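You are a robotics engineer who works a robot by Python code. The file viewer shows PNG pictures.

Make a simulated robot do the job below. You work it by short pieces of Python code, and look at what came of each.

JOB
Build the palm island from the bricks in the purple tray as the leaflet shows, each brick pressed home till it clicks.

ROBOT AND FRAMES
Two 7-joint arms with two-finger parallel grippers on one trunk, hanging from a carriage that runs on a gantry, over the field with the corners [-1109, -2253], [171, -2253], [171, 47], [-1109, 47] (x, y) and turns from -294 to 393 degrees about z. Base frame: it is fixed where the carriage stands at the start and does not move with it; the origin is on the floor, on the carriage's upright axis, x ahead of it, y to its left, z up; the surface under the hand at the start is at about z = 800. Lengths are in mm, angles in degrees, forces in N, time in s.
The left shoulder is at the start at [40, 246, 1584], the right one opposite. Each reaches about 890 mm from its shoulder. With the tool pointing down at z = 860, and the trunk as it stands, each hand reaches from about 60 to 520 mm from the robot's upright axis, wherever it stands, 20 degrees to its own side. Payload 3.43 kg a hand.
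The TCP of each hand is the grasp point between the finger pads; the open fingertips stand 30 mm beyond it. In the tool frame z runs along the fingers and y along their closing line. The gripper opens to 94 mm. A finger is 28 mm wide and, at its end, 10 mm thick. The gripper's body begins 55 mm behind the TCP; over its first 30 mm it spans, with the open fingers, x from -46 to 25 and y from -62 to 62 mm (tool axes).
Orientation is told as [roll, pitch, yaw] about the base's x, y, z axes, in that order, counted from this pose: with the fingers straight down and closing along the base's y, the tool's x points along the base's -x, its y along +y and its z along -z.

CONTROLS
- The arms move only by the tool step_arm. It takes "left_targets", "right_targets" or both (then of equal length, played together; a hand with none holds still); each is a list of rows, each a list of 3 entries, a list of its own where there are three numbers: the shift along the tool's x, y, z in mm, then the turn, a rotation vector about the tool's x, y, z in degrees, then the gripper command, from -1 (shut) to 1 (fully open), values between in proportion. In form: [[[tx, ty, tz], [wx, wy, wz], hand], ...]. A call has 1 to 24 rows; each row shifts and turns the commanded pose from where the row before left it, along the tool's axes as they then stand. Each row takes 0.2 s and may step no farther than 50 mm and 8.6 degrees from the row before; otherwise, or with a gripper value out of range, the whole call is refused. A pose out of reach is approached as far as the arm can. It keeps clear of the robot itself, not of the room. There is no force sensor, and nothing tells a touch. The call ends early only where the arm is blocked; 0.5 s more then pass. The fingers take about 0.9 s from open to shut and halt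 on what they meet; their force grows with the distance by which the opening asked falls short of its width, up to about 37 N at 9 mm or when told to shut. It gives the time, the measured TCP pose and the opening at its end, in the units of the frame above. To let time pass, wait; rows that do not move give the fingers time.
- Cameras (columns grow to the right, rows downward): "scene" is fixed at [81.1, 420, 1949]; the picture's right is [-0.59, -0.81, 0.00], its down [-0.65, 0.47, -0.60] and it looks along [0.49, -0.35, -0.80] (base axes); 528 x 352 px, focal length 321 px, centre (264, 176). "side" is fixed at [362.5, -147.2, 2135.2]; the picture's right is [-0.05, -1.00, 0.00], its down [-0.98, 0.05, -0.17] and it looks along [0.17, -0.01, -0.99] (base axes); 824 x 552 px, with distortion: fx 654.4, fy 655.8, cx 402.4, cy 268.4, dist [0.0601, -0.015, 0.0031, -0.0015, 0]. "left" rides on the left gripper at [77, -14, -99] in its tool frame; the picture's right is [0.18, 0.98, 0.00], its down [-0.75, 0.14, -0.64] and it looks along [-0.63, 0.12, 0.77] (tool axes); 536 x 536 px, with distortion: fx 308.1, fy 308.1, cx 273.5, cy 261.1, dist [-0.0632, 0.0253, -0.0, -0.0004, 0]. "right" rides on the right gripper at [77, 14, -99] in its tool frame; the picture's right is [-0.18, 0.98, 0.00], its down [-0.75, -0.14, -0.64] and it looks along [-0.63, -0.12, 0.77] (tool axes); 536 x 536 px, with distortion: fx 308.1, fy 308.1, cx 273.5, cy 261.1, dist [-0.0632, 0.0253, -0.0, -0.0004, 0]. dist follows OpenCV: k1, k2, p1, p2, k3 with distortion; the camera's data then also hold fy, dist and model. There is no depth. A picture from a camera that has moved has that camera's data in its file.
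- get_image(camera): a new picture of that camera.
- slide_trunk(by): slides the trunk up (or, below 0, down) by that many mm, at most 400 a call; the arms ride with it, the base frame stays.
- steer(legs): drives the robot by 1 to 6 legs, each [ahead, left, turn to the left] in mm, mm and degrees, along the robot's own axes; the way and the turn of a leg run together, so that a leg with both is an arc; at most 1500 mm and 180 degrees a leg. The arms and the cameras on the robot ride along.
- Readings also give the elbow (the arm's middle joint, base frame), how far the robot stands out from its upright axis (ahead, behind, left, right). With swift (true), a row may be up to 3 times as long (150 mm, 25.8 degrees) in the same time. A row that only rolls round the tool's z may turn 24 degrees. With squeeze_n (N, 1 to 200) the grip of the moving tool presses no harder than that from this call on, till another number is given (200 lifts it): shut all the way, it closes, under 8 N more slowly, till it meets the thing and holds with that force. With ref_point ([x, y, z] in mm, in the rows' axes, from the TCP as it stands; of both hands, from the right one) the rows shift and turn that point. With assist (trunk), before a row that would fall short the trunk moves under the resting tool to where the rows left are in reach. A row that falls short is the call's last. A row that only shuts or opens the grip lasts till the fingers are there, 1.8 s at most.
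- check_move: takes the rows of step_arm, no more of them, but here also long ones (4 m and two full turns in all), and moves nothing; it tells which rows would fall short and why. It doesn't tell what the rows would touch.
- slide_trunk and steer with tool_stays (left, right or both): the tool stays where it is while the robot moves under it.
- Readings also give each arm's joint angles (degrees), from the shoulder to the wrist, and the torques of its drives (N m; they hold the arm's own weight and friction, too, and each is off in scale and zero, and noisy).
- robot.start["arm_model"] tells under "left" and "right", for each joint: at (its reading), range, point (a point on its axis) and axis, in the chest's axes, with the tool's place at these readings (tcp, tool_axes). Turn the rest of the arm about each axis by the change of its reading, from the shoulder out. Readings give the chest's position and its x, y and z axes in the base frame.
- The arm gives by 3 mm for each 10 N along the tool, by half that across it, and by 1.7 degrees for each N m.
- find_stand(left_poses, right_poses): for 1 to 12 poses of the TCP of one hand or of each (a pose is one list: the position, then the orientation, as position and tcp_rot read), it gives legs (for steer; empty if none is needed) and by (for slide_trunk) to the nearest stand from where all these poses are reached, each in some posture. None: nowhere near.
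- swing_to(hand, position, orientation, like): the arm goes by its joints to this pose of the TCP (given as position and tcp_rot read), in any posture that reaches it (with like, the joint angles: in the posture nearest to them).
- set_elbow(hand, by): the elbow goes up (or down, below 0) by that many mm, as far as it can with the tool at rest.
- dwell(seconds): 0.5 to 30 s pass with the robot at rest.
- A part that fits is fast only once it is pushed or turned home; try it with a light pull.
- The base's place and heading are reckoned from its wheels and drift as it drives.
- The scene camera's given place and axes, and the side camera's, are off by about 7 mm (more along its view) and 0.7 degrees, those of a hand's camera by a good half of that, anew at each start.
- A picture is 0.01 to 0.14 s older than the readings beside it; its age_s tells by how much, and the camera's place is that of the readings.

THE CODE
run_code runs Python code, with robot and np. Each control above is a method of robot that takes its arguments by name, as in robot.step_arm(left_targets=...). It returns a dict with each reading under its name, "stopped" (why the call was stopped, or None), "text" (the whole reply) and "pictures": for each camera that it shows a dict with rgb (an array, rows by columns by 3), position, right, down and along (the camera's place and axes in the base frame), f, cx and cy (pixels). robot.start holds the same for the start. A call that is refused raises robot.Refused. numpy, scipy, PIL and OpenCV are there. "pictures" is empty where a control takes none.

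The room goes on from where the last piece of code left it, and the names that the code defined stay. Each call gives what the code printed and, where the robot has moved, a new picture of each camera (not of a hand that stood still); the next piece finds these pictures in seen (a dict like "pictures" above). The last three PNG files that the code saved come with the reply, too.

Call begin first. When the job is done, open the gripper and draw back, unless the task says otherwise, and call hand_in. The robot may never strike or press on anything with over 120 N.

Request:
begin()

```text
The code runs in /workdir/runs/start0.
time: 0.0
left_position: [478.6, 415.7, 1105.1]
left_tcp_rot: [-0.1, -0.1, 0.1]
left_gripper_width: 93.7
left_joint angles: [12.5, 5.6, 18.4, 86.5, 7.2, -100.2, -26.3]
left_joint torques: [14.39, 6.92, 0.1, 10.18, 0.03, 0.07, -0.04]
left_elbow: [141.2, 289.8, 1264.0]
right_position: [503.9, -34.0, 1118.7]
right_tcp_rot: [0.0, 0.1, 0.1]
right_gripper_width: 93.8
right_joint angles: [18.9, -8.6, -22.4, 78.9, -2.5, -99.6, 26.3]
right_joint torques: [9.78, -8.25, -1.09, 10.09, 0.09, -0.07, 0.06]
right_elbow: [176.3, -184.0, 1277.8]
trunk travel left (down, up): [-738.0, 43.0]
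robot x, y, heading: [-0.8, 3.6, -0.2]
stands out: [556.0, 94.0, 478.0, 311.0]
chest position: [-0.1, 0.1, 1584.3]
chest axes: [[1.0, 0.0, 0.0], [0.0, 1.0, 0.0], [0.0, 0.0, 1.0]]
at 0 s; pictures: scene, right, left, side
```

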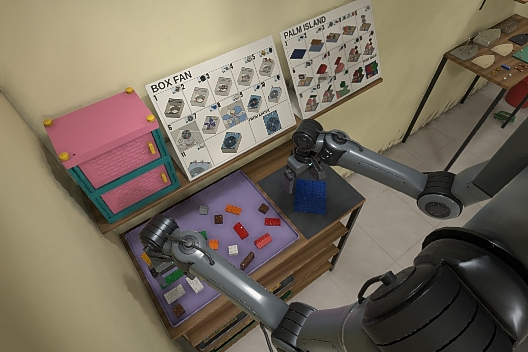

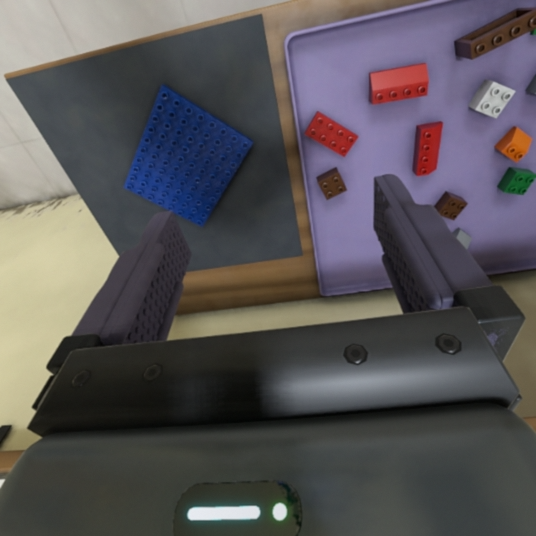

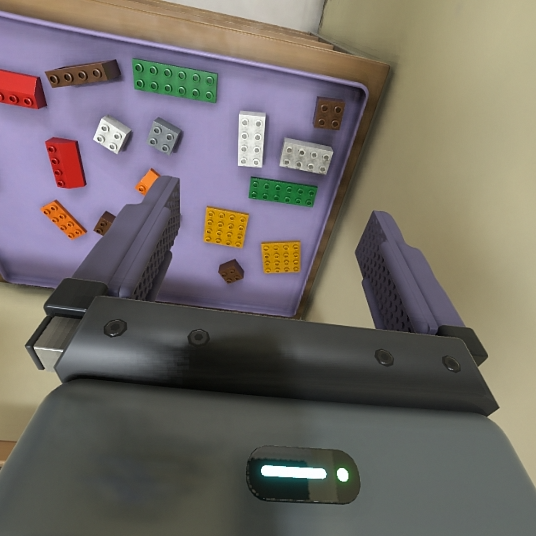

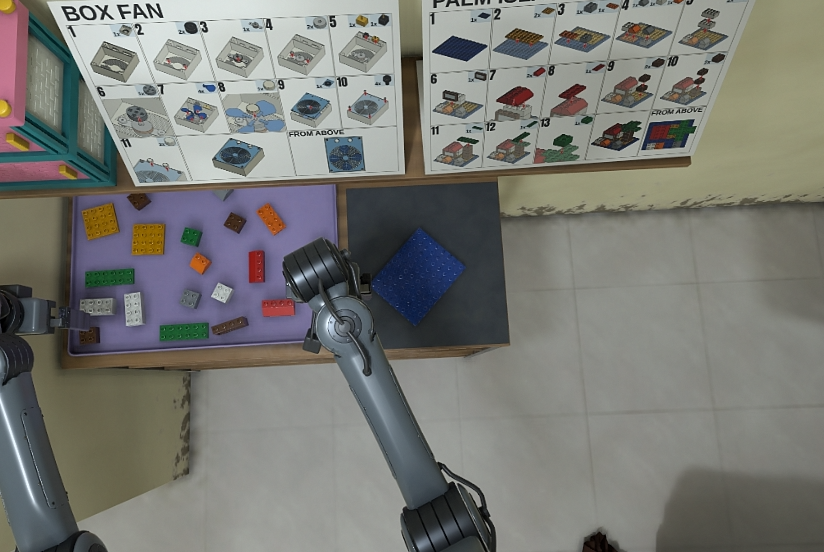

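```python
import numpy as np, cv2, os
from PIL import Image
s=robot.start
for k,v in s.items():
    if k=='pictures':
        for c,p in v.items():
            print(c,{a:(b if a!='rgb' else b.shape) for a,b in p.items()})
    elif k!='text': print(k,v)
print(os.getcwd(), os.listdir('.'))
im=s['pictures']['side']['rgb']
Image.fromarray(im[0:190,410:770]).resize((1440,760),Image.LANCZOS).save('a.png')
Image.fromarray(im[170:380,50:520]).resize((1410,630),Image.LANCZOS).save('b.png')
```

```text
stopped None
time 0.0
left_position [478.6, 415.7, 1105.1]
left_tcp_rot [-0.1, -0.1, 0.1]
left_gripper_width 93.7
left_joint angles [12.5, 5.6, 18.4, 86.5, 7.2, -100.2, -26.3]
left_joint torques [14.39, 6.92, 0.1, 10.18, 0.03, 0.07, -0.04]
left_elbow [141.2, 289.8, 1264.0]
right_position [503.9, -34.0, 1118.7]
right_tcp_rot [0.0, 0.1, 0.1]
right_gripper_width 93.8
right_joint angles [18.9, -8.6, -22.4, 78.9, -2.5, -99.6, 26.3]
right_joint torques [9.78, -8.25, -1.09, 10.09, 0.09, -0.07, 0.06]
right_elbow [176.3, -184.0, 1277.8]
trunk travel left (down, up) [-738.0, 43.0]
robot x, y, heading [-0.8, 3.6, -0.2]
stands out [556.0, 94.0, 478.0, 311.0]
chest position [-0.1, 0.1, 1584.3]
chest axes [[1.0, 0.0, 0.0], [0.0, 1.0, 0.0], [0.0, 0.0, 1.0]]
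scene {'position': array([  81.1,  420. , 1949. ]), 'right': array([-0.586 , -0.8103,  0.    ]), 'down': array([-0.6459,  0.467 , -0.6039]), 'along': array([ 0.4894, -0.3539, -0.7971]), 'f': 321.2, 'cx': 264.0, 'cy': 176.0, 'age_s': 0.034, 'rgb': (352, 528, 3)}
right {'position': array([ 426.7,  -20. , 1218.2]), 'right': array([ 0.1839,  0.9829, -0.0011]), 'down': array([ 0.7531, -0.1402,  0.6428]), 'along': array([ 0.6316, -0.119 , -0.766 ]), 'f': 308.1, 'cx': 273.5, 'cy': 261.1, 'fy': 308.1, 'dist': array([-0.0632,  0.0253, -0.    , -0.0004,  0.    ]), 'model': 'radial', 'age_s': 0.028, 'rgb': (536, 536, 3)}
left {'position': array([ 403.3,  401.6, 1204.6]), 'right': array([-1.827e-01,  9.832e-01,  1.000e-04]), 'down': array([0.7533, 0.14  , 0.6426]), 'along': array([ 0.6318,  0.1174, -0.7662]), 'f': 308.1, 'cx': 273.5, 'cy': 261.1, 'fy': 308.1, 'dist': array([-0.0632,  0.0253, -0.    , -0.0004,  0.    ]), 'model': 'radial', 'age_s': 0.043, 'rgb': (536, 536, 3)}
side {'position': array([ 362.5, -147.2, 2135.2]), 'right': array([-0.0458, -0.999 ,  0.    ]), 'down': array([-0.9849,  0.0452, -0.1671]), 'along': array([ 0.1669, -0.0077, -0.9859]), 'f': 654.4, 'cx': 402.4, 'cy': 268.4, 'fy': 655.8, 'dist': array([ 0.0601, -0.015 ,  0.0031, -0.0015,  0.    ]), 'model': 'radial', 'age_s': 0.046, 'rgb': (552, 824, 3)}
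arm_model {'left': {'at': [12.49, 5.6, 18.36, 86.47, 7.25, -100.16, -26.26], 'range': [[-66.0, 170.0], [-23.0, 147.0], [-147.0, 147.0], [2.0, 144.0], [-84.0, 84.0], [-115.0, 115.0], [-172.0, 172.0]], 'point': [[40.0, 173.2, 0.0], [40.0, 246.2, 0.0], [61.9, 256.1, -98.7], [141.7, 289.0, -321.8], [410.3, 381.7, -303.1], [479.3, 415.8, -289.3], [479.3, 415.8, -344.3]], 'axis': [[0.0, -1.0, 0.0], [0.9763, 0.0, 0.2163], [-0.2152, -0.0976, 0.9717], [0.3275, -0.9446, -0.0223], [-0.1582, -0.0781, 0.9843], [0.4424, -0.8968, 0.0], [0.0, -0.0001, 1.0]], 'slides': [False, False, False, False, False, False, False], 'tcp': [479.3, 415.8, -479.3], 'tool_axes': [[-1.0, 0.0, 0.0], [0.0, 1.0, 0.0001], [0.0, 0.0001, -1.0]]}, 'right': {'at': [18.92, -8.59, -22.37, 78.92, -2.49, -99.63, 26.34], 'range': [[-66.0, 170.0], [-23.0, 147.0], [-147.0, 147.0], [2.0, 144.0], [-84.0, 84.0], [-115.0, 115.0], [-172.0, 172.0]], 'point': [[40.0, -173.2, 0.0], [40.0, -246.2, 0.0], [72.6, -231.0, -95.1], [175.4, -183.8, -305.8], [435.4, -68.8, -289.3], [504.4, -34.6, -276.3], [504.4, -34.6, -331.3]], 'axis': [[0.0, -1.0, 0.0], [-0.946, 0.0, -0.3242], [0.3206, 0.1494, -0.9354], [0.4048, -0.9144, -0.0073], [0.1499, 0.0743, -0.9859], [0.4436, -0.8962, 0.0], [0.0, 0.0, -1.0]], 'slides': [False, False, False, False, False, False, False], 'tcp': [504.4, -34.6, -466.3], 'tool_axes': [[-1.0, 0.0, 0.0], [0.0, 1.0, 0.0], [0.0, 0.0, -1.0]]}}
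/workdir/runs/start0 ['now.json', '.link', '.new', '.mark', '.shown', 'printed.txt', 'pics']
at 0 s; pictures: a.png, b.png
```

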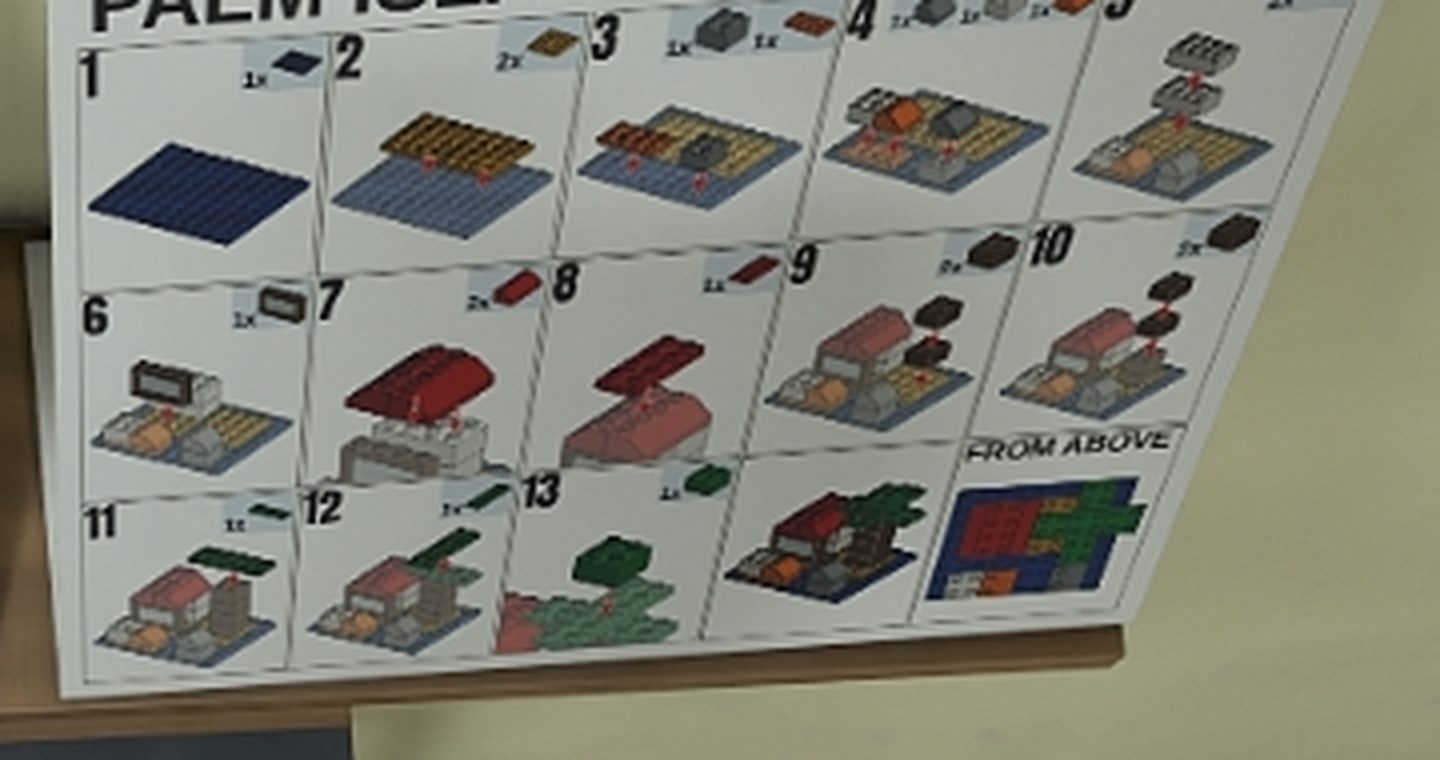

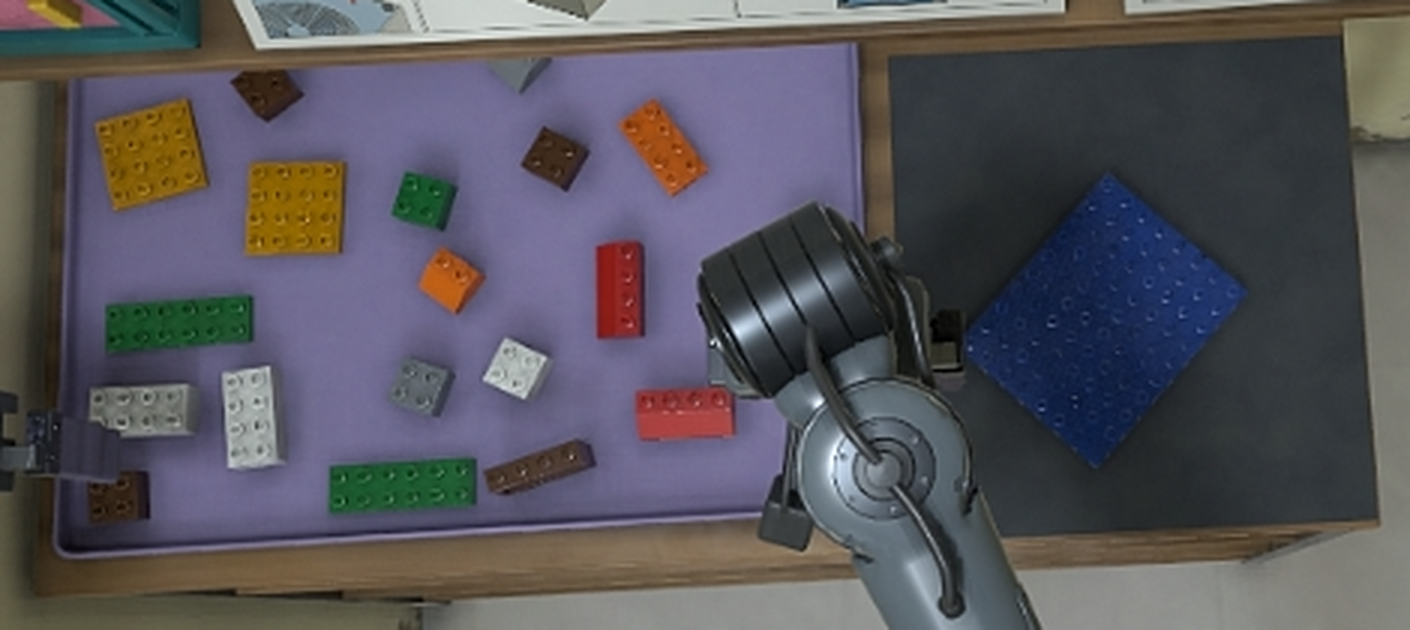

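```python
from scipy.spatial.transform import Rotation as Rot
import time
R0=np.diag([-1.,1,-1])
def rpy2R(r): return Rot.from_euler('xyz',r,degrees=True).as_matrix()@R0
def R2rpy(R): return Rot.from_matrix(R@R0).as_euler('xyz',degrees=True)
def Kof(p): return np.array([[p['f'],0,p['cx']],[0,p.get('fy',p['f']),p['cy']],[0,0,1.]])
def Dof(p): return np.array(p.get('dist',np.zeros(5)),float)
def Rc(p):
    M=np.array([p['right'],p['down'],p['along']],float).T
    u,_,vt=np.linalg.svd(M); return u@vt
def ray(p,uv):
    uv=np.array(uv,float).reshape(-1,1,2)
    n=cv2.undistortPointsIter(uv,Kof(p),Dof(p),None,None,(3,50,1e-9)).reshape(-1,2)
    d=np.c_[n,np.ones(len(n))]@Rc(p).T
    return d/np.linalg.norm(d,axis=1)[:,None]
def onz(p,uv,z):
    d=ray(p,uv); o=np.array(p['position'],float)
    return np.squeeze(o+d*((z-o[2])/d[:,2])[:,None])
def proj(p,X):
    X=np.array(X,float).reshape(-1,3)
    c=(X-p['position'])@Rc(p)
    return np.squeeze(cv2.projectPoints(c,np.zeros(3),np.zeros(3),Kof(p),Dof(p))[0])
def tri(obs):
    A=np.zeros((3,3));b=np.zeros(3)
    for p,uv in obs:
        d=ray(p,uv)[0];M=np.eye(3)-np.outer(d,d);A+=M;b+=M@p['position']
    X=np.linalg.solve(A,b)
    return X,[np.round(proj(p,X)-uv,1) for p,uv in obs]
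np.set_printoptions(precision=2,suppress=True,linewidth=160)
P0=robot.start['pictures']
Image.fromarray(P0['scene']['rgb']).resize((1584,1056),Image.LANCZOS).save('a.png')
sd,sc=P0['side'],P0['scene']
print('leaf BL',tri([(sd,(425,174)),(sc,(302,119))]))
print('leaf BR',tri([(sd,(692,157)),(sc,(381,78))]))
print('fan BR',tri([(sd,(405,174)),(sc,(296,122))]))
print('mat corner',tri([(sd,(509,343)),(sc,(365,198)),(P0['right'],(5,76))]))
print('plate corners',onz(sd,[(419,227),(466,267),(415,326),(371,286)],806))
print('plate corners',onz(P0['right'],[(205,225),(124,186),(163,84),(253,143)],806))
print('tray', onz(sd,[(68,354),(73,196),(336,185)],810))
```

```text
leaf BL (array([ 682.19, -191.66, 1160.95]), [array([-3.4, -5.2]), array([2.5, 1.2])])
leaf BR (array([ 688.57, -608.53, 1154.64]), [array([-2.2, -3.3]), array([1.5, 0.5])])
fan BR (array([ 681.16, -161.32, 1164.75]), [array([-3. , -4.5]), array([2.1, 1. ])])
mat corner (array([ 429.38, -363.45,  798.53]), [array([-1.7, -1.6]), array([0.4, 2.5]), array([-5.5,  6.5])])
plate corners [[ 673.14 -196.1   806.  ]
 [ 584.48 -288.61  806.  ]
 [ 468.29 -177.68  806.  ]
 [ 554.02  -91.59  806.  ]]
plate corners [[ 672.65 -177.68  806.  ]
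 [ 584.61 -273.66  806.  ]
 [ 470.08 -163.2   806.  ]
 [ 559.95  -73.11  806.  ]]
tray [[447.17 509.91 810.  ]
 [769.91 513.25 810.  ]
 [770.15 -26.6  810.  ]]
at 0 s; pictures: a.png
```

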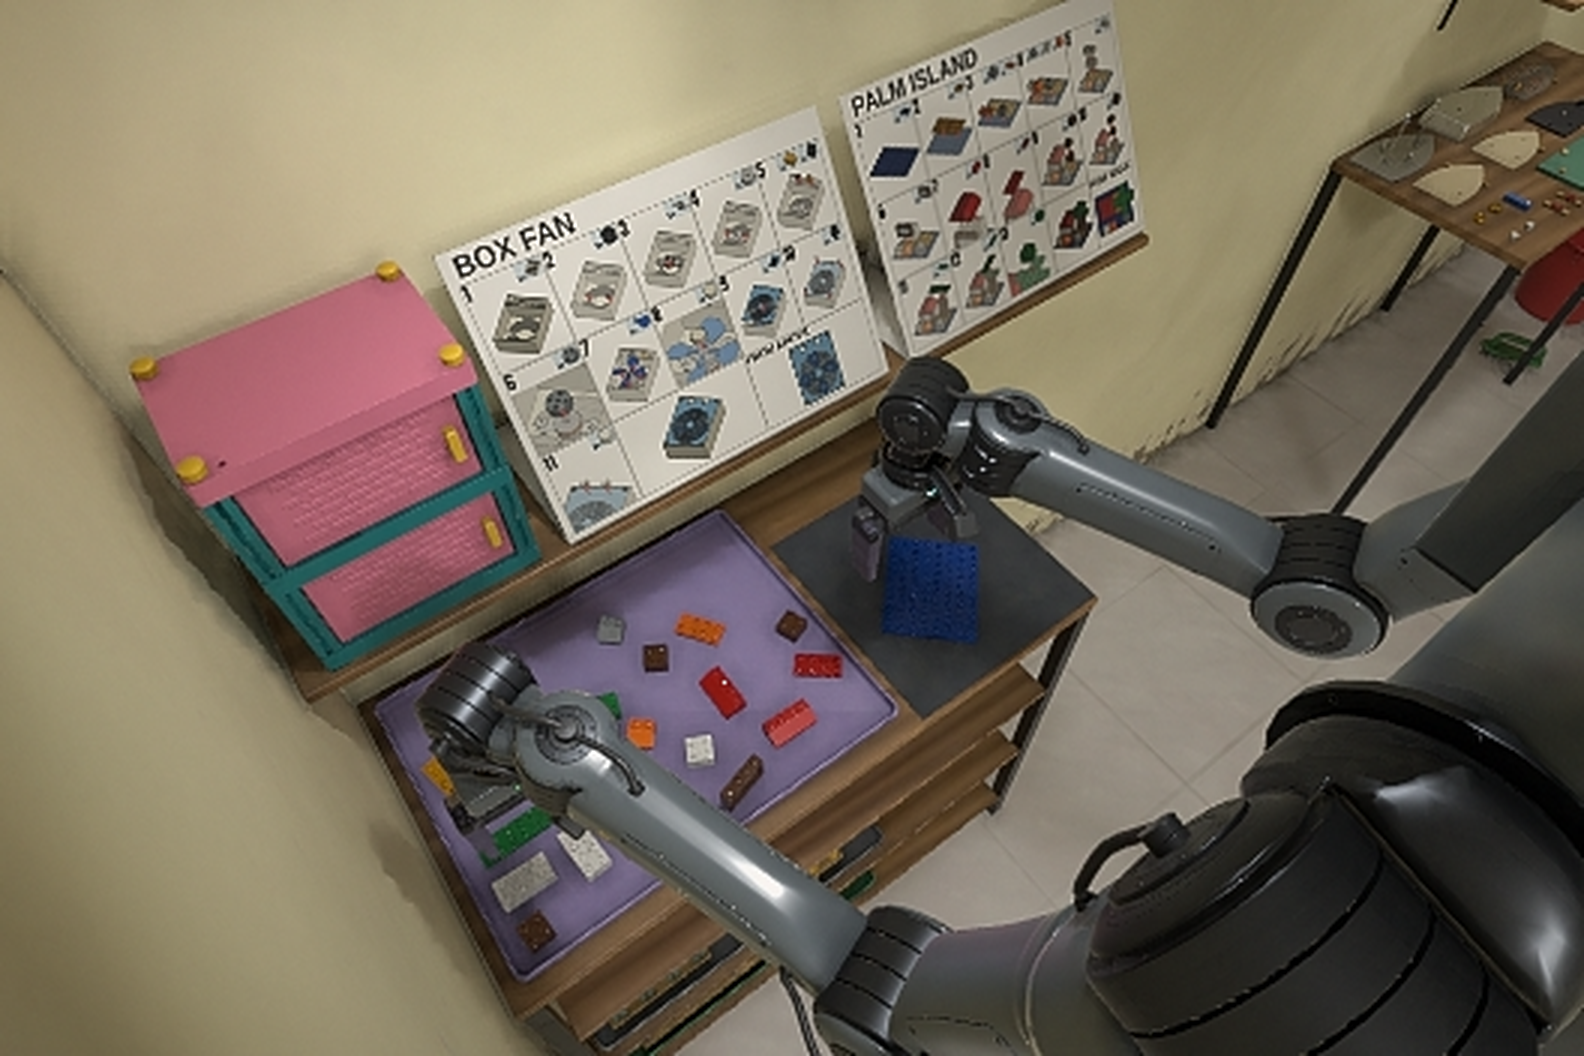

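```python
ST=dict(robot.start)
GR={'left':1.0,'right':1.0}
def upd(r):
    global ST
    for k,v in r.items():
        if k not in('pictures',): ST[k]=v
    if r.get('stopped'): print('STOPPED:',r['stopped'])
    return r
def pose(h): return np.array(ST[h+'_position'],float), rpy2R(ST[h+'_tcp_rot'])
def mkrows(p0,Ra,p1,Rb,g,step=40,astep=8):
    p0=np.array(p0,float);p1=np.array(p1,float)
    rv=Rot.from_matrix(Ra.T@Rb).as_rotvec()
    n=int(max(1,np.ceil(np.linalg.norm(p1-p0)/step),np.ceil(np.degrees(np.linalg.norm(rv))/astep)))
    rows=[];R=Ra
    for i in range(n):
        rows.append([(R.T@((p1-p0)/n)).tolist(),np.degrees(rv/n).tolist(),float(g)])
        R=R@Rot.from_rotvec(rv/n).as_matrix()
    return rows
def play(h,rows,**kw):
    for i in range(0,len(rows),24):
        r=upd(robot.step_arm(**{h+'_targets':rows[i:i+24]},**kw))
        if r.get('stopped'): break
    return r
def show(h):
    print(h,ST[h+'_position'],ST[h+'_tcp_rot'],'w',ST[h+'_gripper_width'],'q',ST[h+'_joint angles'],'t',ST['time'])
def chk(h,p,rpy):
    p0,Ra=pose(h)
    r=robot.check_move(**{h+'_targets':mkrows(p0,Ra,p,rpy2R(rpy),GR[h],step=100,astep=20)})
    return r['text']
def go(h,p,rpy=None,g=None,step=40,astep=8,**kw):
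    p0,Ra=pose(h)
    Rb=Ra if rpy is None else (rpy if np.ndim(rpy)==2 else rpy2R(rpy))
    if g is not None: GR[h]=g
    return play(h,mkrows(p0,Ra,p,Rb,GR[h],step,astep),**kw)
print(chk('right',[500,-380,1250],[0,-55,0]))
print(chk('right',[540,-300,1330],[0,-55,0]))
```

```text
every row is in reach
every row is in reach
at 0 s; pictures: scene, side
```

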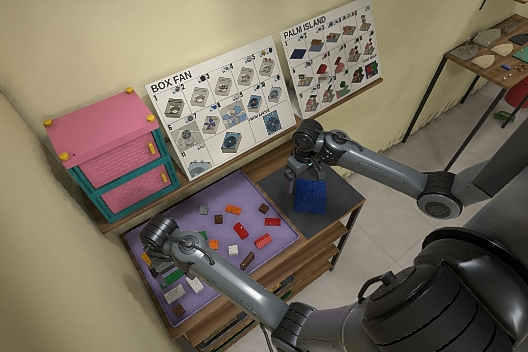

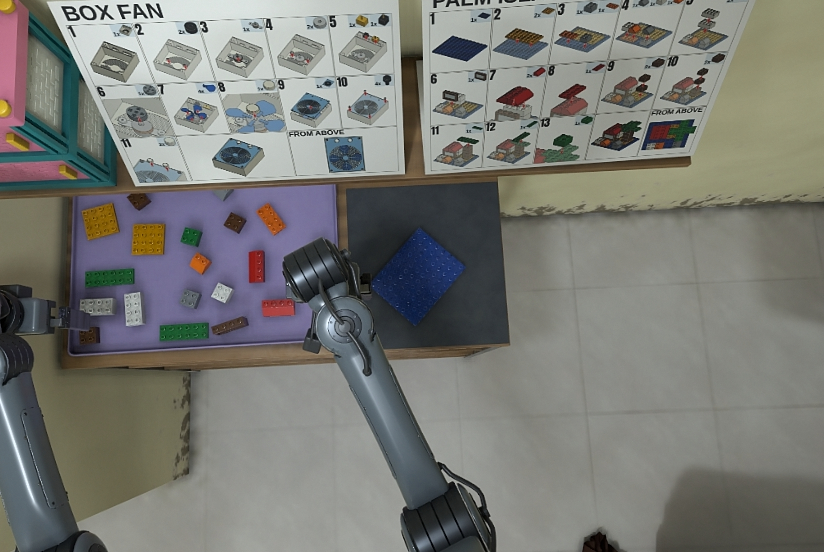

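```python
r=go('right',[540,-380,1370],[0,-55,0]); show('right'); print(r['text'])
def img(c):
    r=robot.get_image(camera=c); return r['pictures'][c]
p=img('right')
Image.fromarray(p['rgb'][::-1,::-1]).resize((1072,1072),Image.LANCZOS).save('a.png')
```

```text
right [534.5, -320.6, 1321.6] [-0.1, -45.3, 0.1] w 93.8 q [10.4, -12.3, 14.6, 122.9, 19.9, -85.9, -38.8] t 3.1
time: 3.1
left_position: [478.5, 415.4, 1104.9]
left_tcp_rot: [-0.1, -0.1, 0.1]
left_gripper_width: 93.7
left_joint angles: [12.5, 5.6, 18.4, 86.5, 7.2, -100.2, -26.3]
left_joint torques: [14.96, 7.05, 0.16, 9.89, 0.04, 0.01, -0.03]
left_elbow: [143.0, 287.8, 1263.7]
right_position: [534.5, -320.6, 1321.6]
right_tcp_rot: [-0.1, -45.3, 0.1]
right_gripper_width: 93.8
right_joint angles: [10.4, -12.3, 14.6, 122.9, 19.9, -85.9, -38.8]
right_joint torques: [7.36, 0.52, -2.86, 8.62, -0.23, 0.73, 0.18]
right_elbow: [131.4, -181.9, 1263.9]
right hand out of reach, approached as far as the arm can: row 10 (row 10: the arm would meet the robot's body; short by 39.0 mm and 5.0 degrees)
right joints allow a turn about the tool's z of: [250.0, 0.0]
trunk travel left (down, up): [-738.0, 43.0]
robot x, y, heading: [-0.8, 3.6, -0.2]
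stands out: [565.0, 94.0, 478.0, 383.0]
chest position: [-0.1, 0.0, 1584.0]
chest axes: [[1.0, 0.0, 0.0], [0.0, 1.0, -0.0002], [0.0, 0.0002, 1.0]]
at 3 s; pictures: scene, right, side, a.png
```

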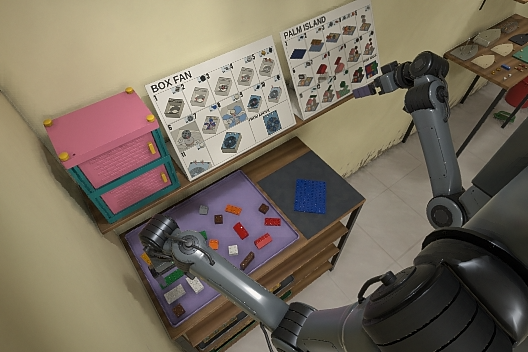

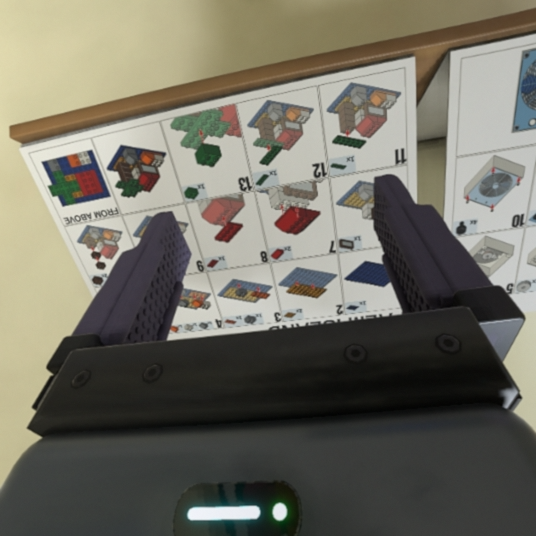

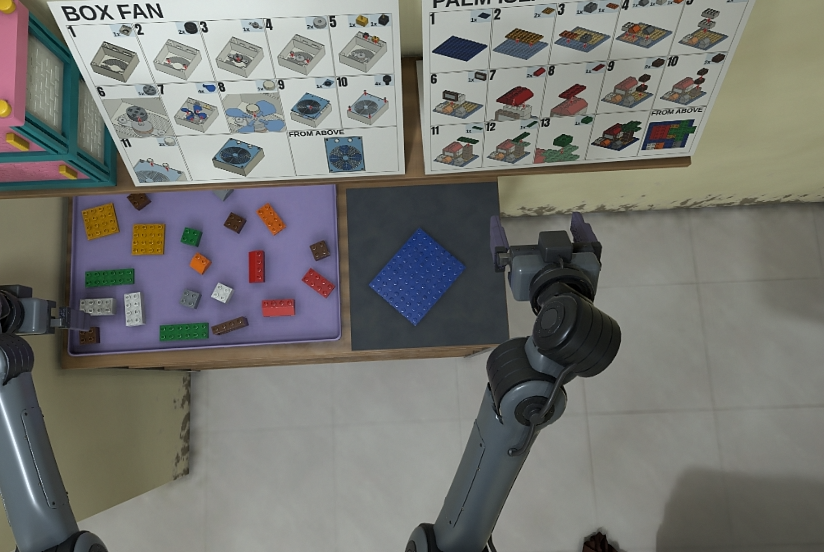

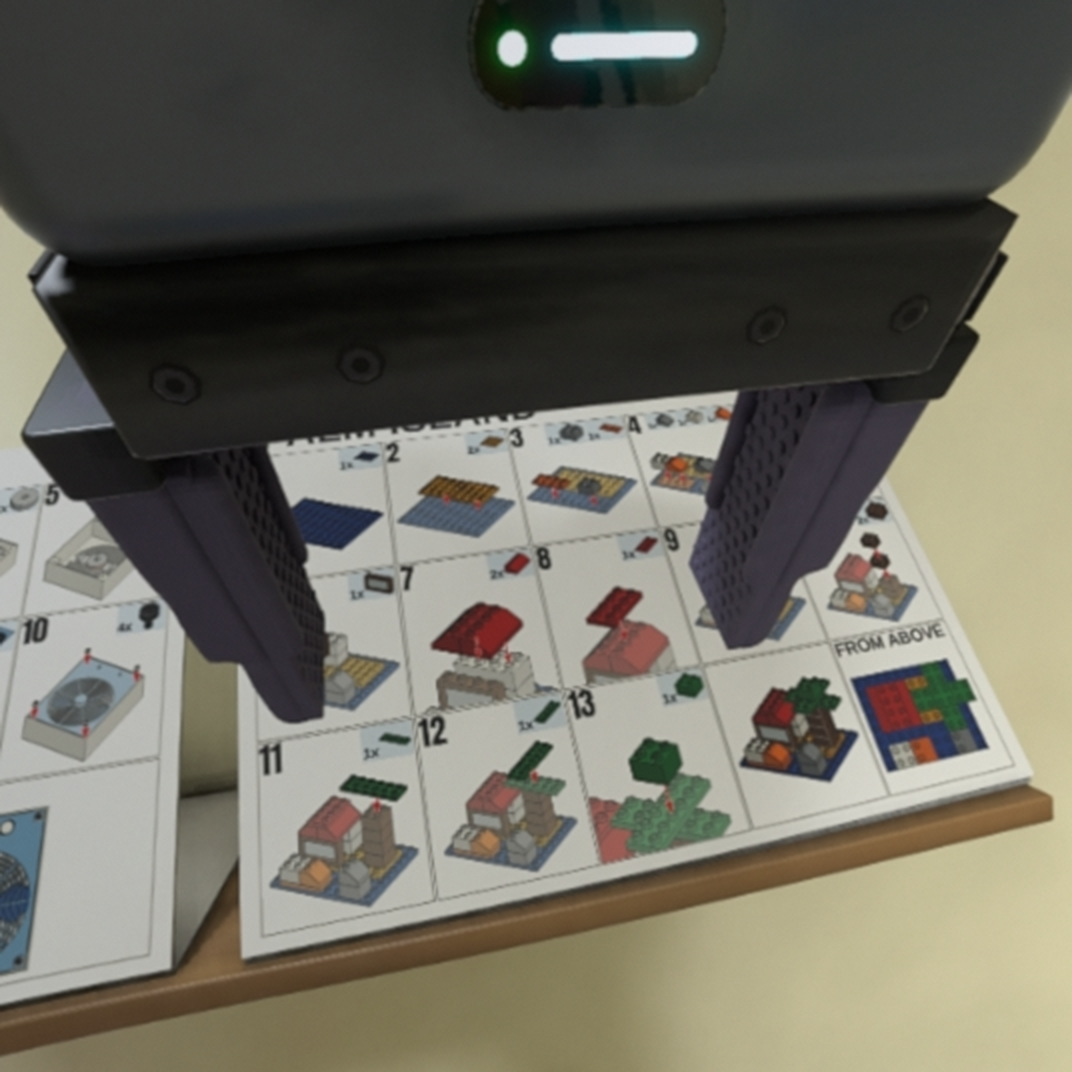

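```python
pr=p
def f(u,v): return (535-(u/2-0.25),535-(v/2-0.25))
pts={'BL':((425,174),f(246,958),(302,119)),'BR':((692,157),f(1031,778),(381,78))}
for k,(a,b,c) in pts.items(): print(k,tri([(sd,a),(pr,b),(sc,c)]))
# grid points side vs right
def g(u,v): return (410+u/4-0.375,v/4-0.375)
for k,a,b in [('2tl',g(331,33),f(385,445)),('3tl',g(587,16),f(508,430)),('7tl',g(316,276),f(399,565)),('12tl',g(301,487),f(416,717)),('11bl',g(84,683),f(262,936)),('FA tl',g(966,438),f(832,641))]:
    print(k,tri([(sd,a),(pr,b)]))
```

```text
BL (array([ 682.78, -192.13, 1152.24]), [array([-3.3, -3.8]), array([-3.7,  9.3]), array([2.2, 2.8])])
BR (array([ 692.52, -612.94, 1145.42]), [array([-2.2, -3.9]), array([-2.4,  3.2]), array([0.8, 1.5])])
2tl (array([ 813.31, -278.06, 1380.05]), [array([-1.8,  0.4]), array([-1.7,  0.6])])
3tl (array([ 815.22, -358.06, 1380.15]), [array([-1.6,  0. ]), array([-1.4,  0.5])])
7tl (array([ 769.67, -279.7 , 1306.35]), [array([-2. ,  0.5]), array([-2.3,  0.8])])
12tl (array([ 725.77, -280.64, 1230.31]), [array([-2.4,  0.7]), array([-3.1,  1.4])])
11bl (array([ 677.6 , -202.3 , 1158.66]), [array([-2.1,  1.4]), array([-4.2,  2.9])])
FA tl (array([ 735.5 , -524.42, 1227.35]), [array([-1.6, -0.6]), array([-2.2,  0.4])])
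at 3 s; pictures: none, as the robot has not moved
```

```python
L0=np.array([682,-200,1155.]); Lu=np.array([0.02,-1,0.]);Lu/=np.linalg.norm(Lu); Lv=np.array([0.509,0.01,0.861]);Lv-=Lu*(Lv@Lu);Lv/=np.linalg.norm(Lv)
Ln=np.cross(Lu,Lv); print(Ln)
def panel(c,r): return L0+Lu*(40+81*c)+Lv*(45+87*(2-r))
def viewpose(c,r,pitch=-50,d=78):
    R=rpy2R([0,pitch,0]); return panel(c,r)-R@np.array([15,0,d]),[0,pitch,0]
for c in (1,3):
  for r_ in (0,1,2):
    pp,rr=viewpose(c,r_); print(c,r_,pp,(pp+rpy2R(rr)@[-14,0,30]-L0)@Ln,chk('right',pp,rr))
```

```text
[-0.86 -0.02  0.51]
1 0 [ 745.75 -318.75 1405.14] 42.61288597635701 every row is in reach
1 1 [ 701.48 -319.63 1330.25] 42.61288597635702 right hand would fall short: row 1, 2 (row 1: the arm would meet the robot's body; short by 63.0 mm and 2.0 degrees; another posture of the arm reaches the last pose; with assist the robot looks for a place from which the rows are in reach)
1 2 [ 657.21 -320.52 1255.36] 42.612885976356935 right hand would fall short: row 1, 2 (row 1: the arm would meet the robot's body; short by 67.0 mm and 2.0 degrees; another posture of the arm reaches the last pose; with assist the robot looks for a place from which the rows are in reach)
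3 0 [ 748.99 -480.71 1405.14] 42.61288597635703 every row is in reach
3 1 [ 704.72 -481.6  1330.25] 42.61288597635704 every row is in reach
3 2 [ 660.45 -482.49 1255.36] 42.61288597635696 right hand would fall short: row 1, 2, 3 (row 1: the arm would meet the robot's body; short by 46.0 mm and 1.0 degrees; another posture of the arm reaches the last pose; with assist the robot looks for a place from which the rows are in reach)
at 3 s; pictures: scene, side
```

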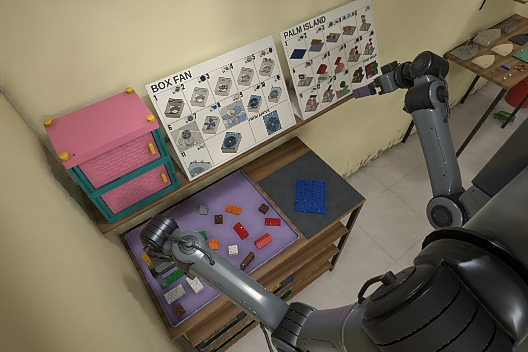

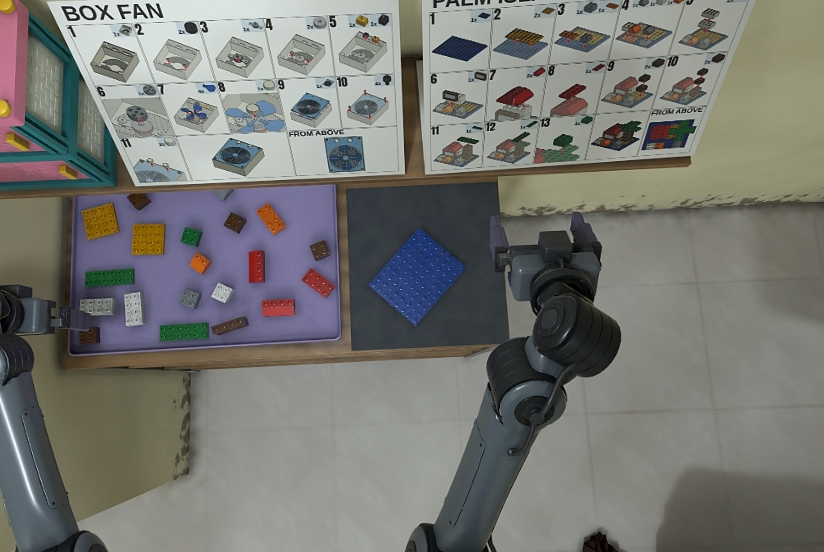

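```python
r=upd(robot.set_elbow(hand='right',by=50)); show('right'); print(ST['right_elbow'])
def rect(p,c0,c1,r0,r1,s=5):
    us=np.arange(81*c0-5,81*(c1+1)+5,1/s); vs=np.arange(87*(3-r0)+8,87*(2-r1)-5,-1/s)
    U,V=np.meshgrid(us,vs); X=L0+U[...,None]*Lu+V[...,None]*Lv
    uv=proj(p,X.reshape(-1,3)).reshape(*U.shape,2).astype(np.float32)
    return cv2.remap(p['rgb'],uv[...,0],uv[...,1],cv2.INTER_CUBIC)
LP={}
pp,rr=viewpose(1,0); print(chk('right',pp,rr))
r=go('right',pp+Ln*40,rr); r=go('right',pp,rr,step=20); show('right')
LP[(1,0)]=img('right')
Image.fromarray(rect(LP[(1,0)],0,2,0,0,6)).save('a.png')
```

```text
right [533.3, -319.9, 1322.0] [-0.1, -45.3, 0.0] w 93.8 q [15.7, -3.6, 2.4, 119.3, 73.0, -87.9, -76.7] t 4.6
[162.2, -224.2, 1266.3]
every row is in reach
right [748.9, -318.6, 1404.0] [0.3, -50.0, -0.5] w 93.8 q [51.6, -15.3, 24.6, 77.8, 41.7, -67.5, -64.2] t 7.2
at 7 s; pictures: scene, right, side, a.png
```

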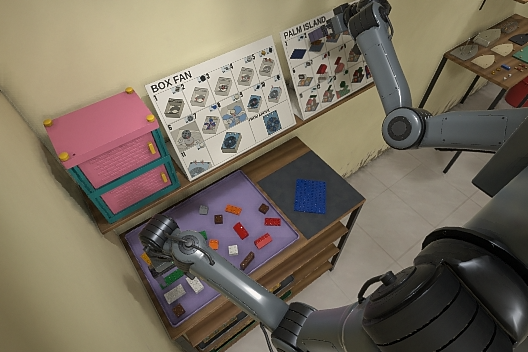

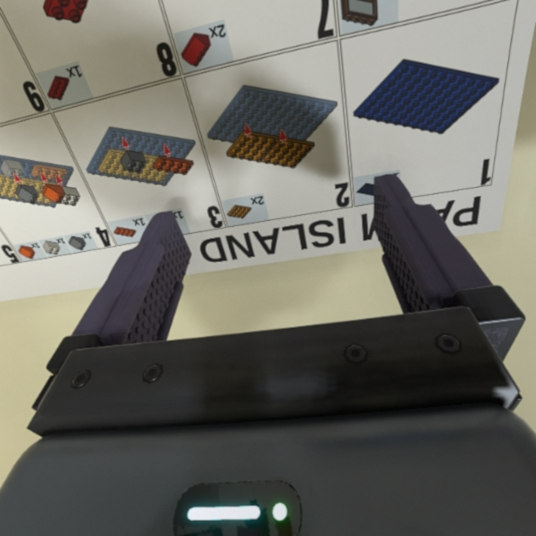

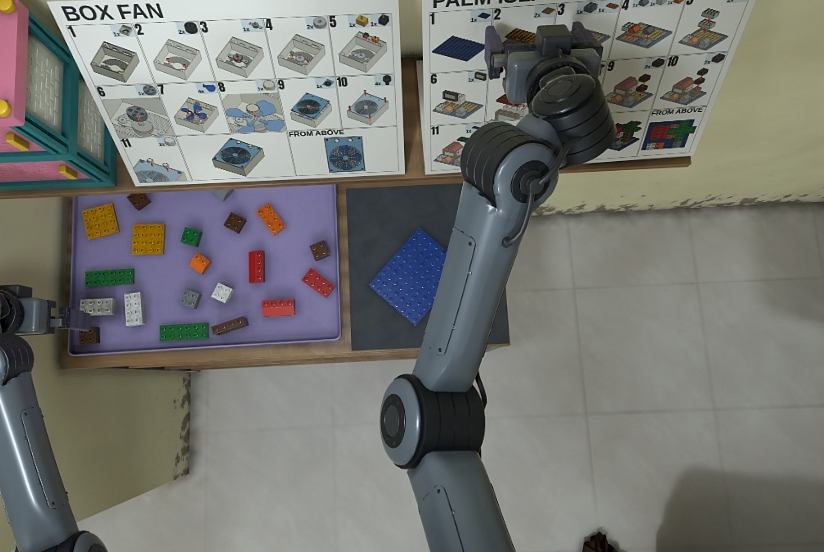

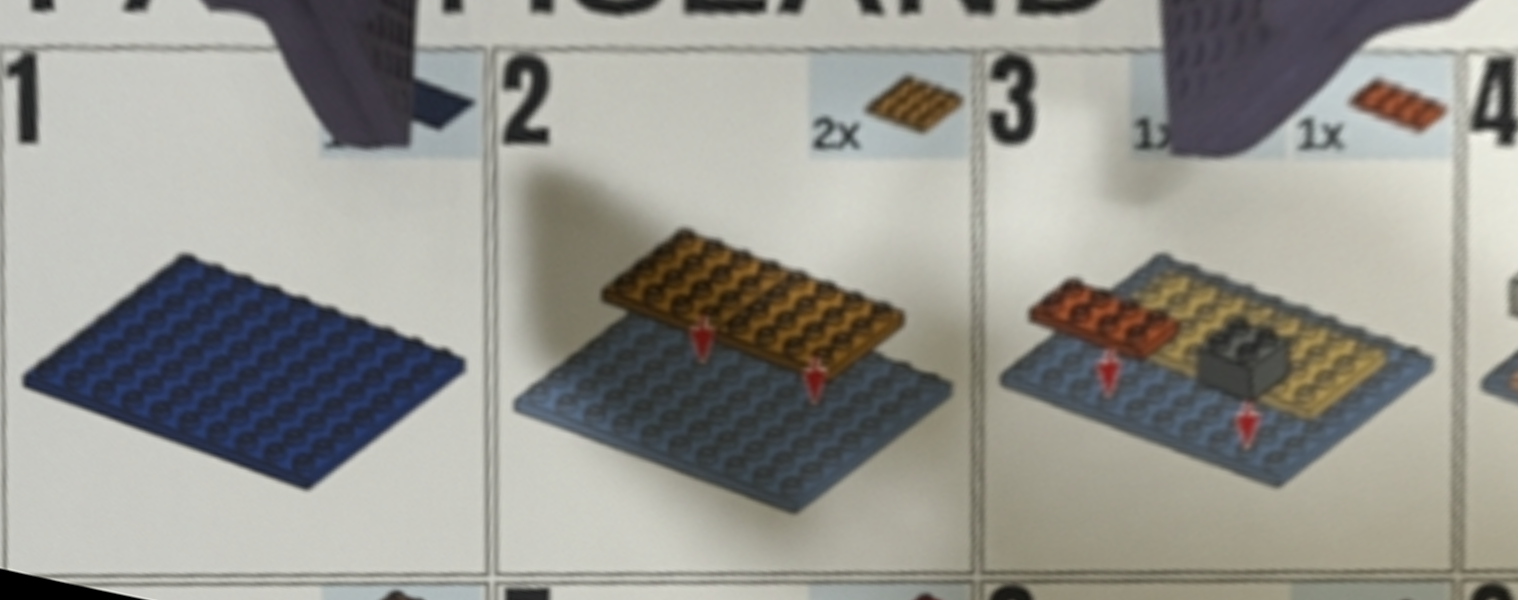

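```python
def view(c,r_):
    pp,rr=viewpose(c,r_); pp=pp+Lv*8
    t=chk('right',pp,rr)
    if 'every row' not in t: print(c,r_,t); return False
    go('right',pp,rr,step=30); LP[(c,r_)]=img('right'); return True
for c in (2,3,4): view(c,0); show('right')
Image.fromarray(np.hstack([rect(LP[(c,0)],c,c,0,0,8) for c in (2,3)])).save('a.png')
Image.fromarray(np.hstack([rect(LP[(c,0)],c,c,0,0,8) for c in (4,)])).save('b.png')
```

```text
right [748.1, -401.0, 1411.4] [-0.2, -50.3, 0.4] w 93.8 q [55.4, -9.1, 33.2, 74.6, 33.5, -71.1, -65.2] t 8.3
right [755.6, -482.9, 1414.1] [-0.2, -49.6, 0.0] w 93.8 q [61.5, -1.3, 41.0, 64.4, 27.3, -70.5, -66.2] t 9.4
right [753.6, -556.5, 1411.3] [0.0, -50.2, 0.1] w 93.8 q [66.2, 7.3, 48.1, 53.5, 19.6, -68.5, -66.4] t 10.5
at 10 s; pictures: scene, right, side, a.png, b.png
```

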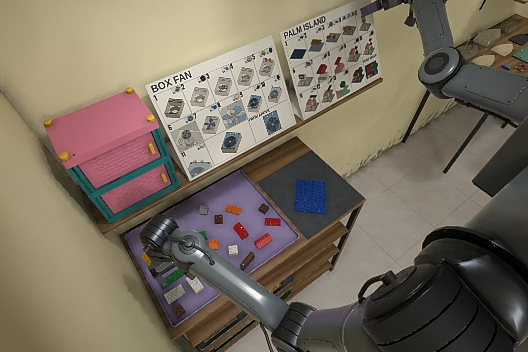

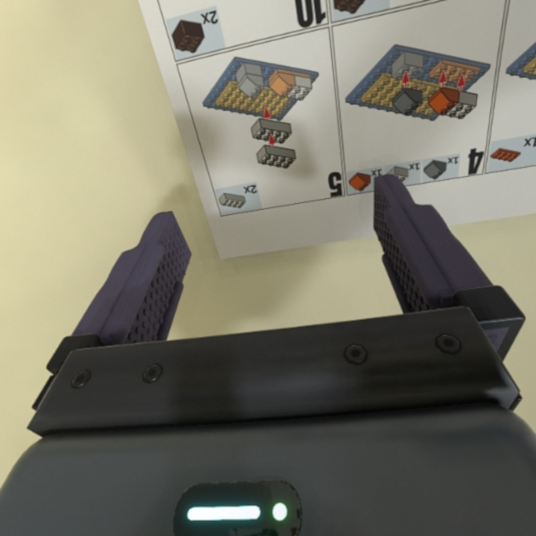

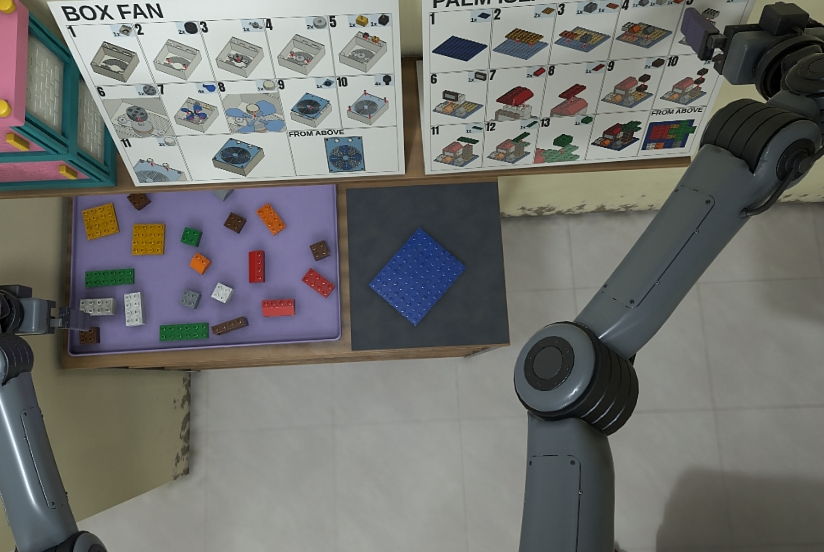

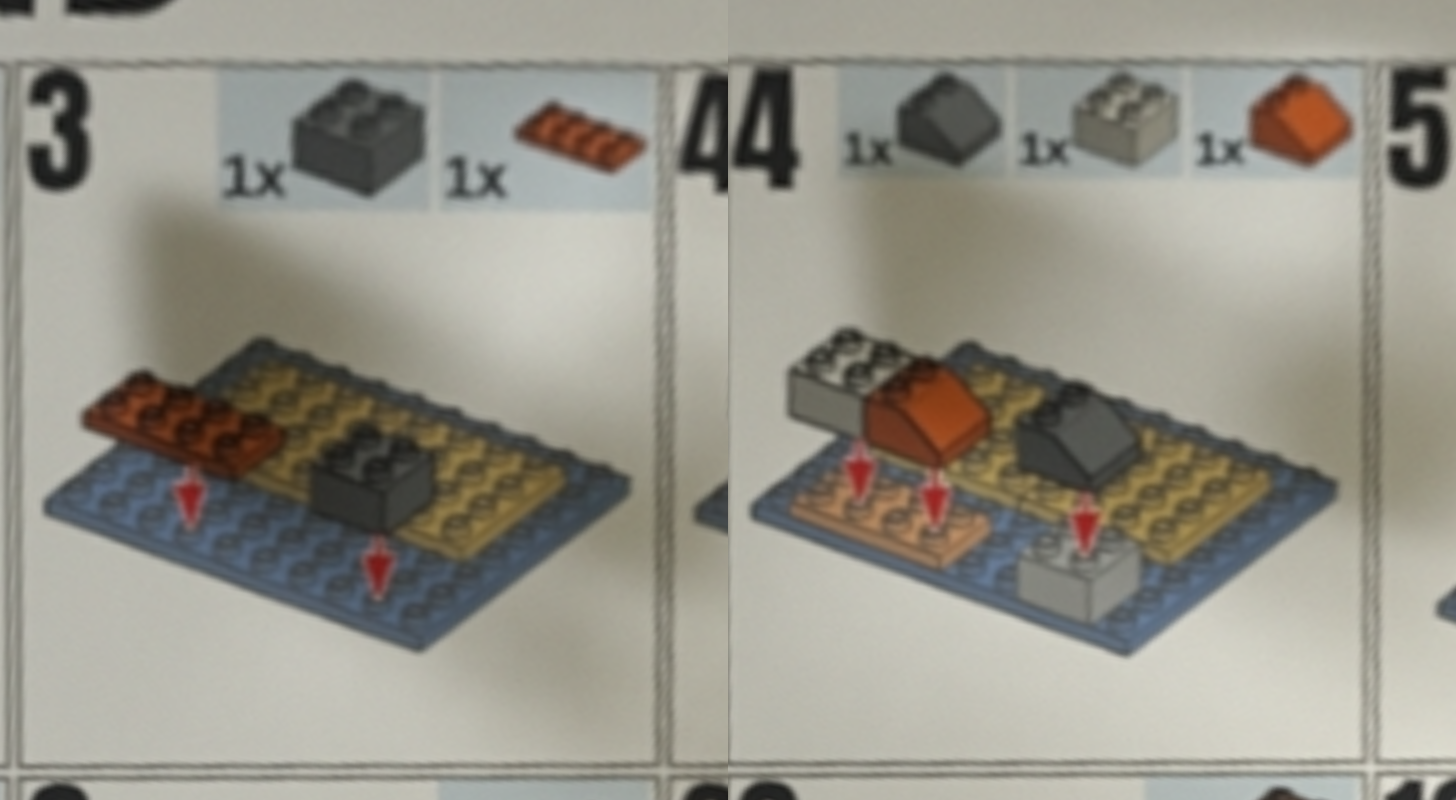

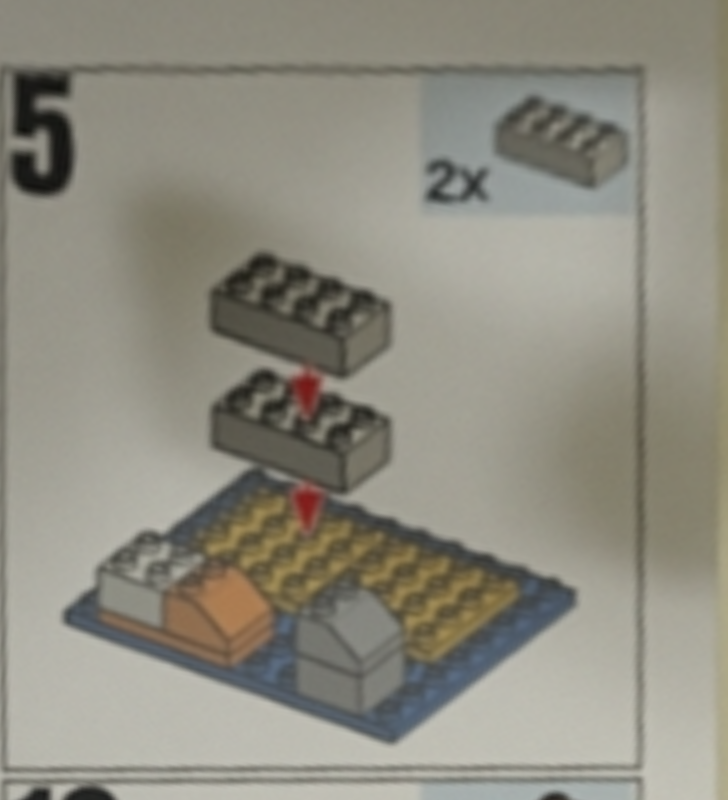

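```python
for c in (4,3,2,1,0): view(c,1); show('right'); print(viewpose(c,1)[0]+Lv*8)
def sv(lst,name):
    l=[rect(LP[k],k[0],k[0],k[1],k[1],8) for k in lst if k in LP]
    if l: Image.fromarray(np.hstack(l)).save(name)
sv([(0,1),(1,1)],'a.png');sv([(2,1),(3,1)],'b.png');sv([(4,1)],'c.png')
```

```text
right [712.5, -565.2, 1335.8] [-0.1, -50.3, 0.2] w 93.8 q [59.0, 2.8, 57.4, 62.6, 16.4, -68.9, -72.7] t 11.5
[ 710.41 -562.5  1337.14]
right [708.4, -483.2, 1339.5] [0.2, -49.9, -0.3] w 93.8 q [53.4, -7.5, 49.6, 75.5, 23.2, -70.6, -71.4] t 12.6
[ 708.79 -481.52 1337.14]
right [708.1, -399.3, 1336.9] [0.5, -49.8, -0.3] w 93.8 q [47.6, -15.8, 40.8, 83.2, 29.4, -68.6, -69.7] t 13.8
[ 707.17 -400.53 1337.14]
right [705.9, -318.4, 1336.9] [-0.7, -50.2, 0.4] w 93.8 q [38.9, -18.0, 25.5, 88.1, 30.1, -67.0, -57.4] t 14.9
[ 705.55 -319.55 1337.14]
right [704.4, -239.3, 1337.2] [0.0, -49.7, -0.1] w 93.8 q [31.8, -13.4, 6.5, 90.0, 29.4, -67.6, -38.0] t 16.0
[ 703.93 -238.57 1337.14]
at 16 s; pictures: scene, right, side, a.png, b.png, c.png
```

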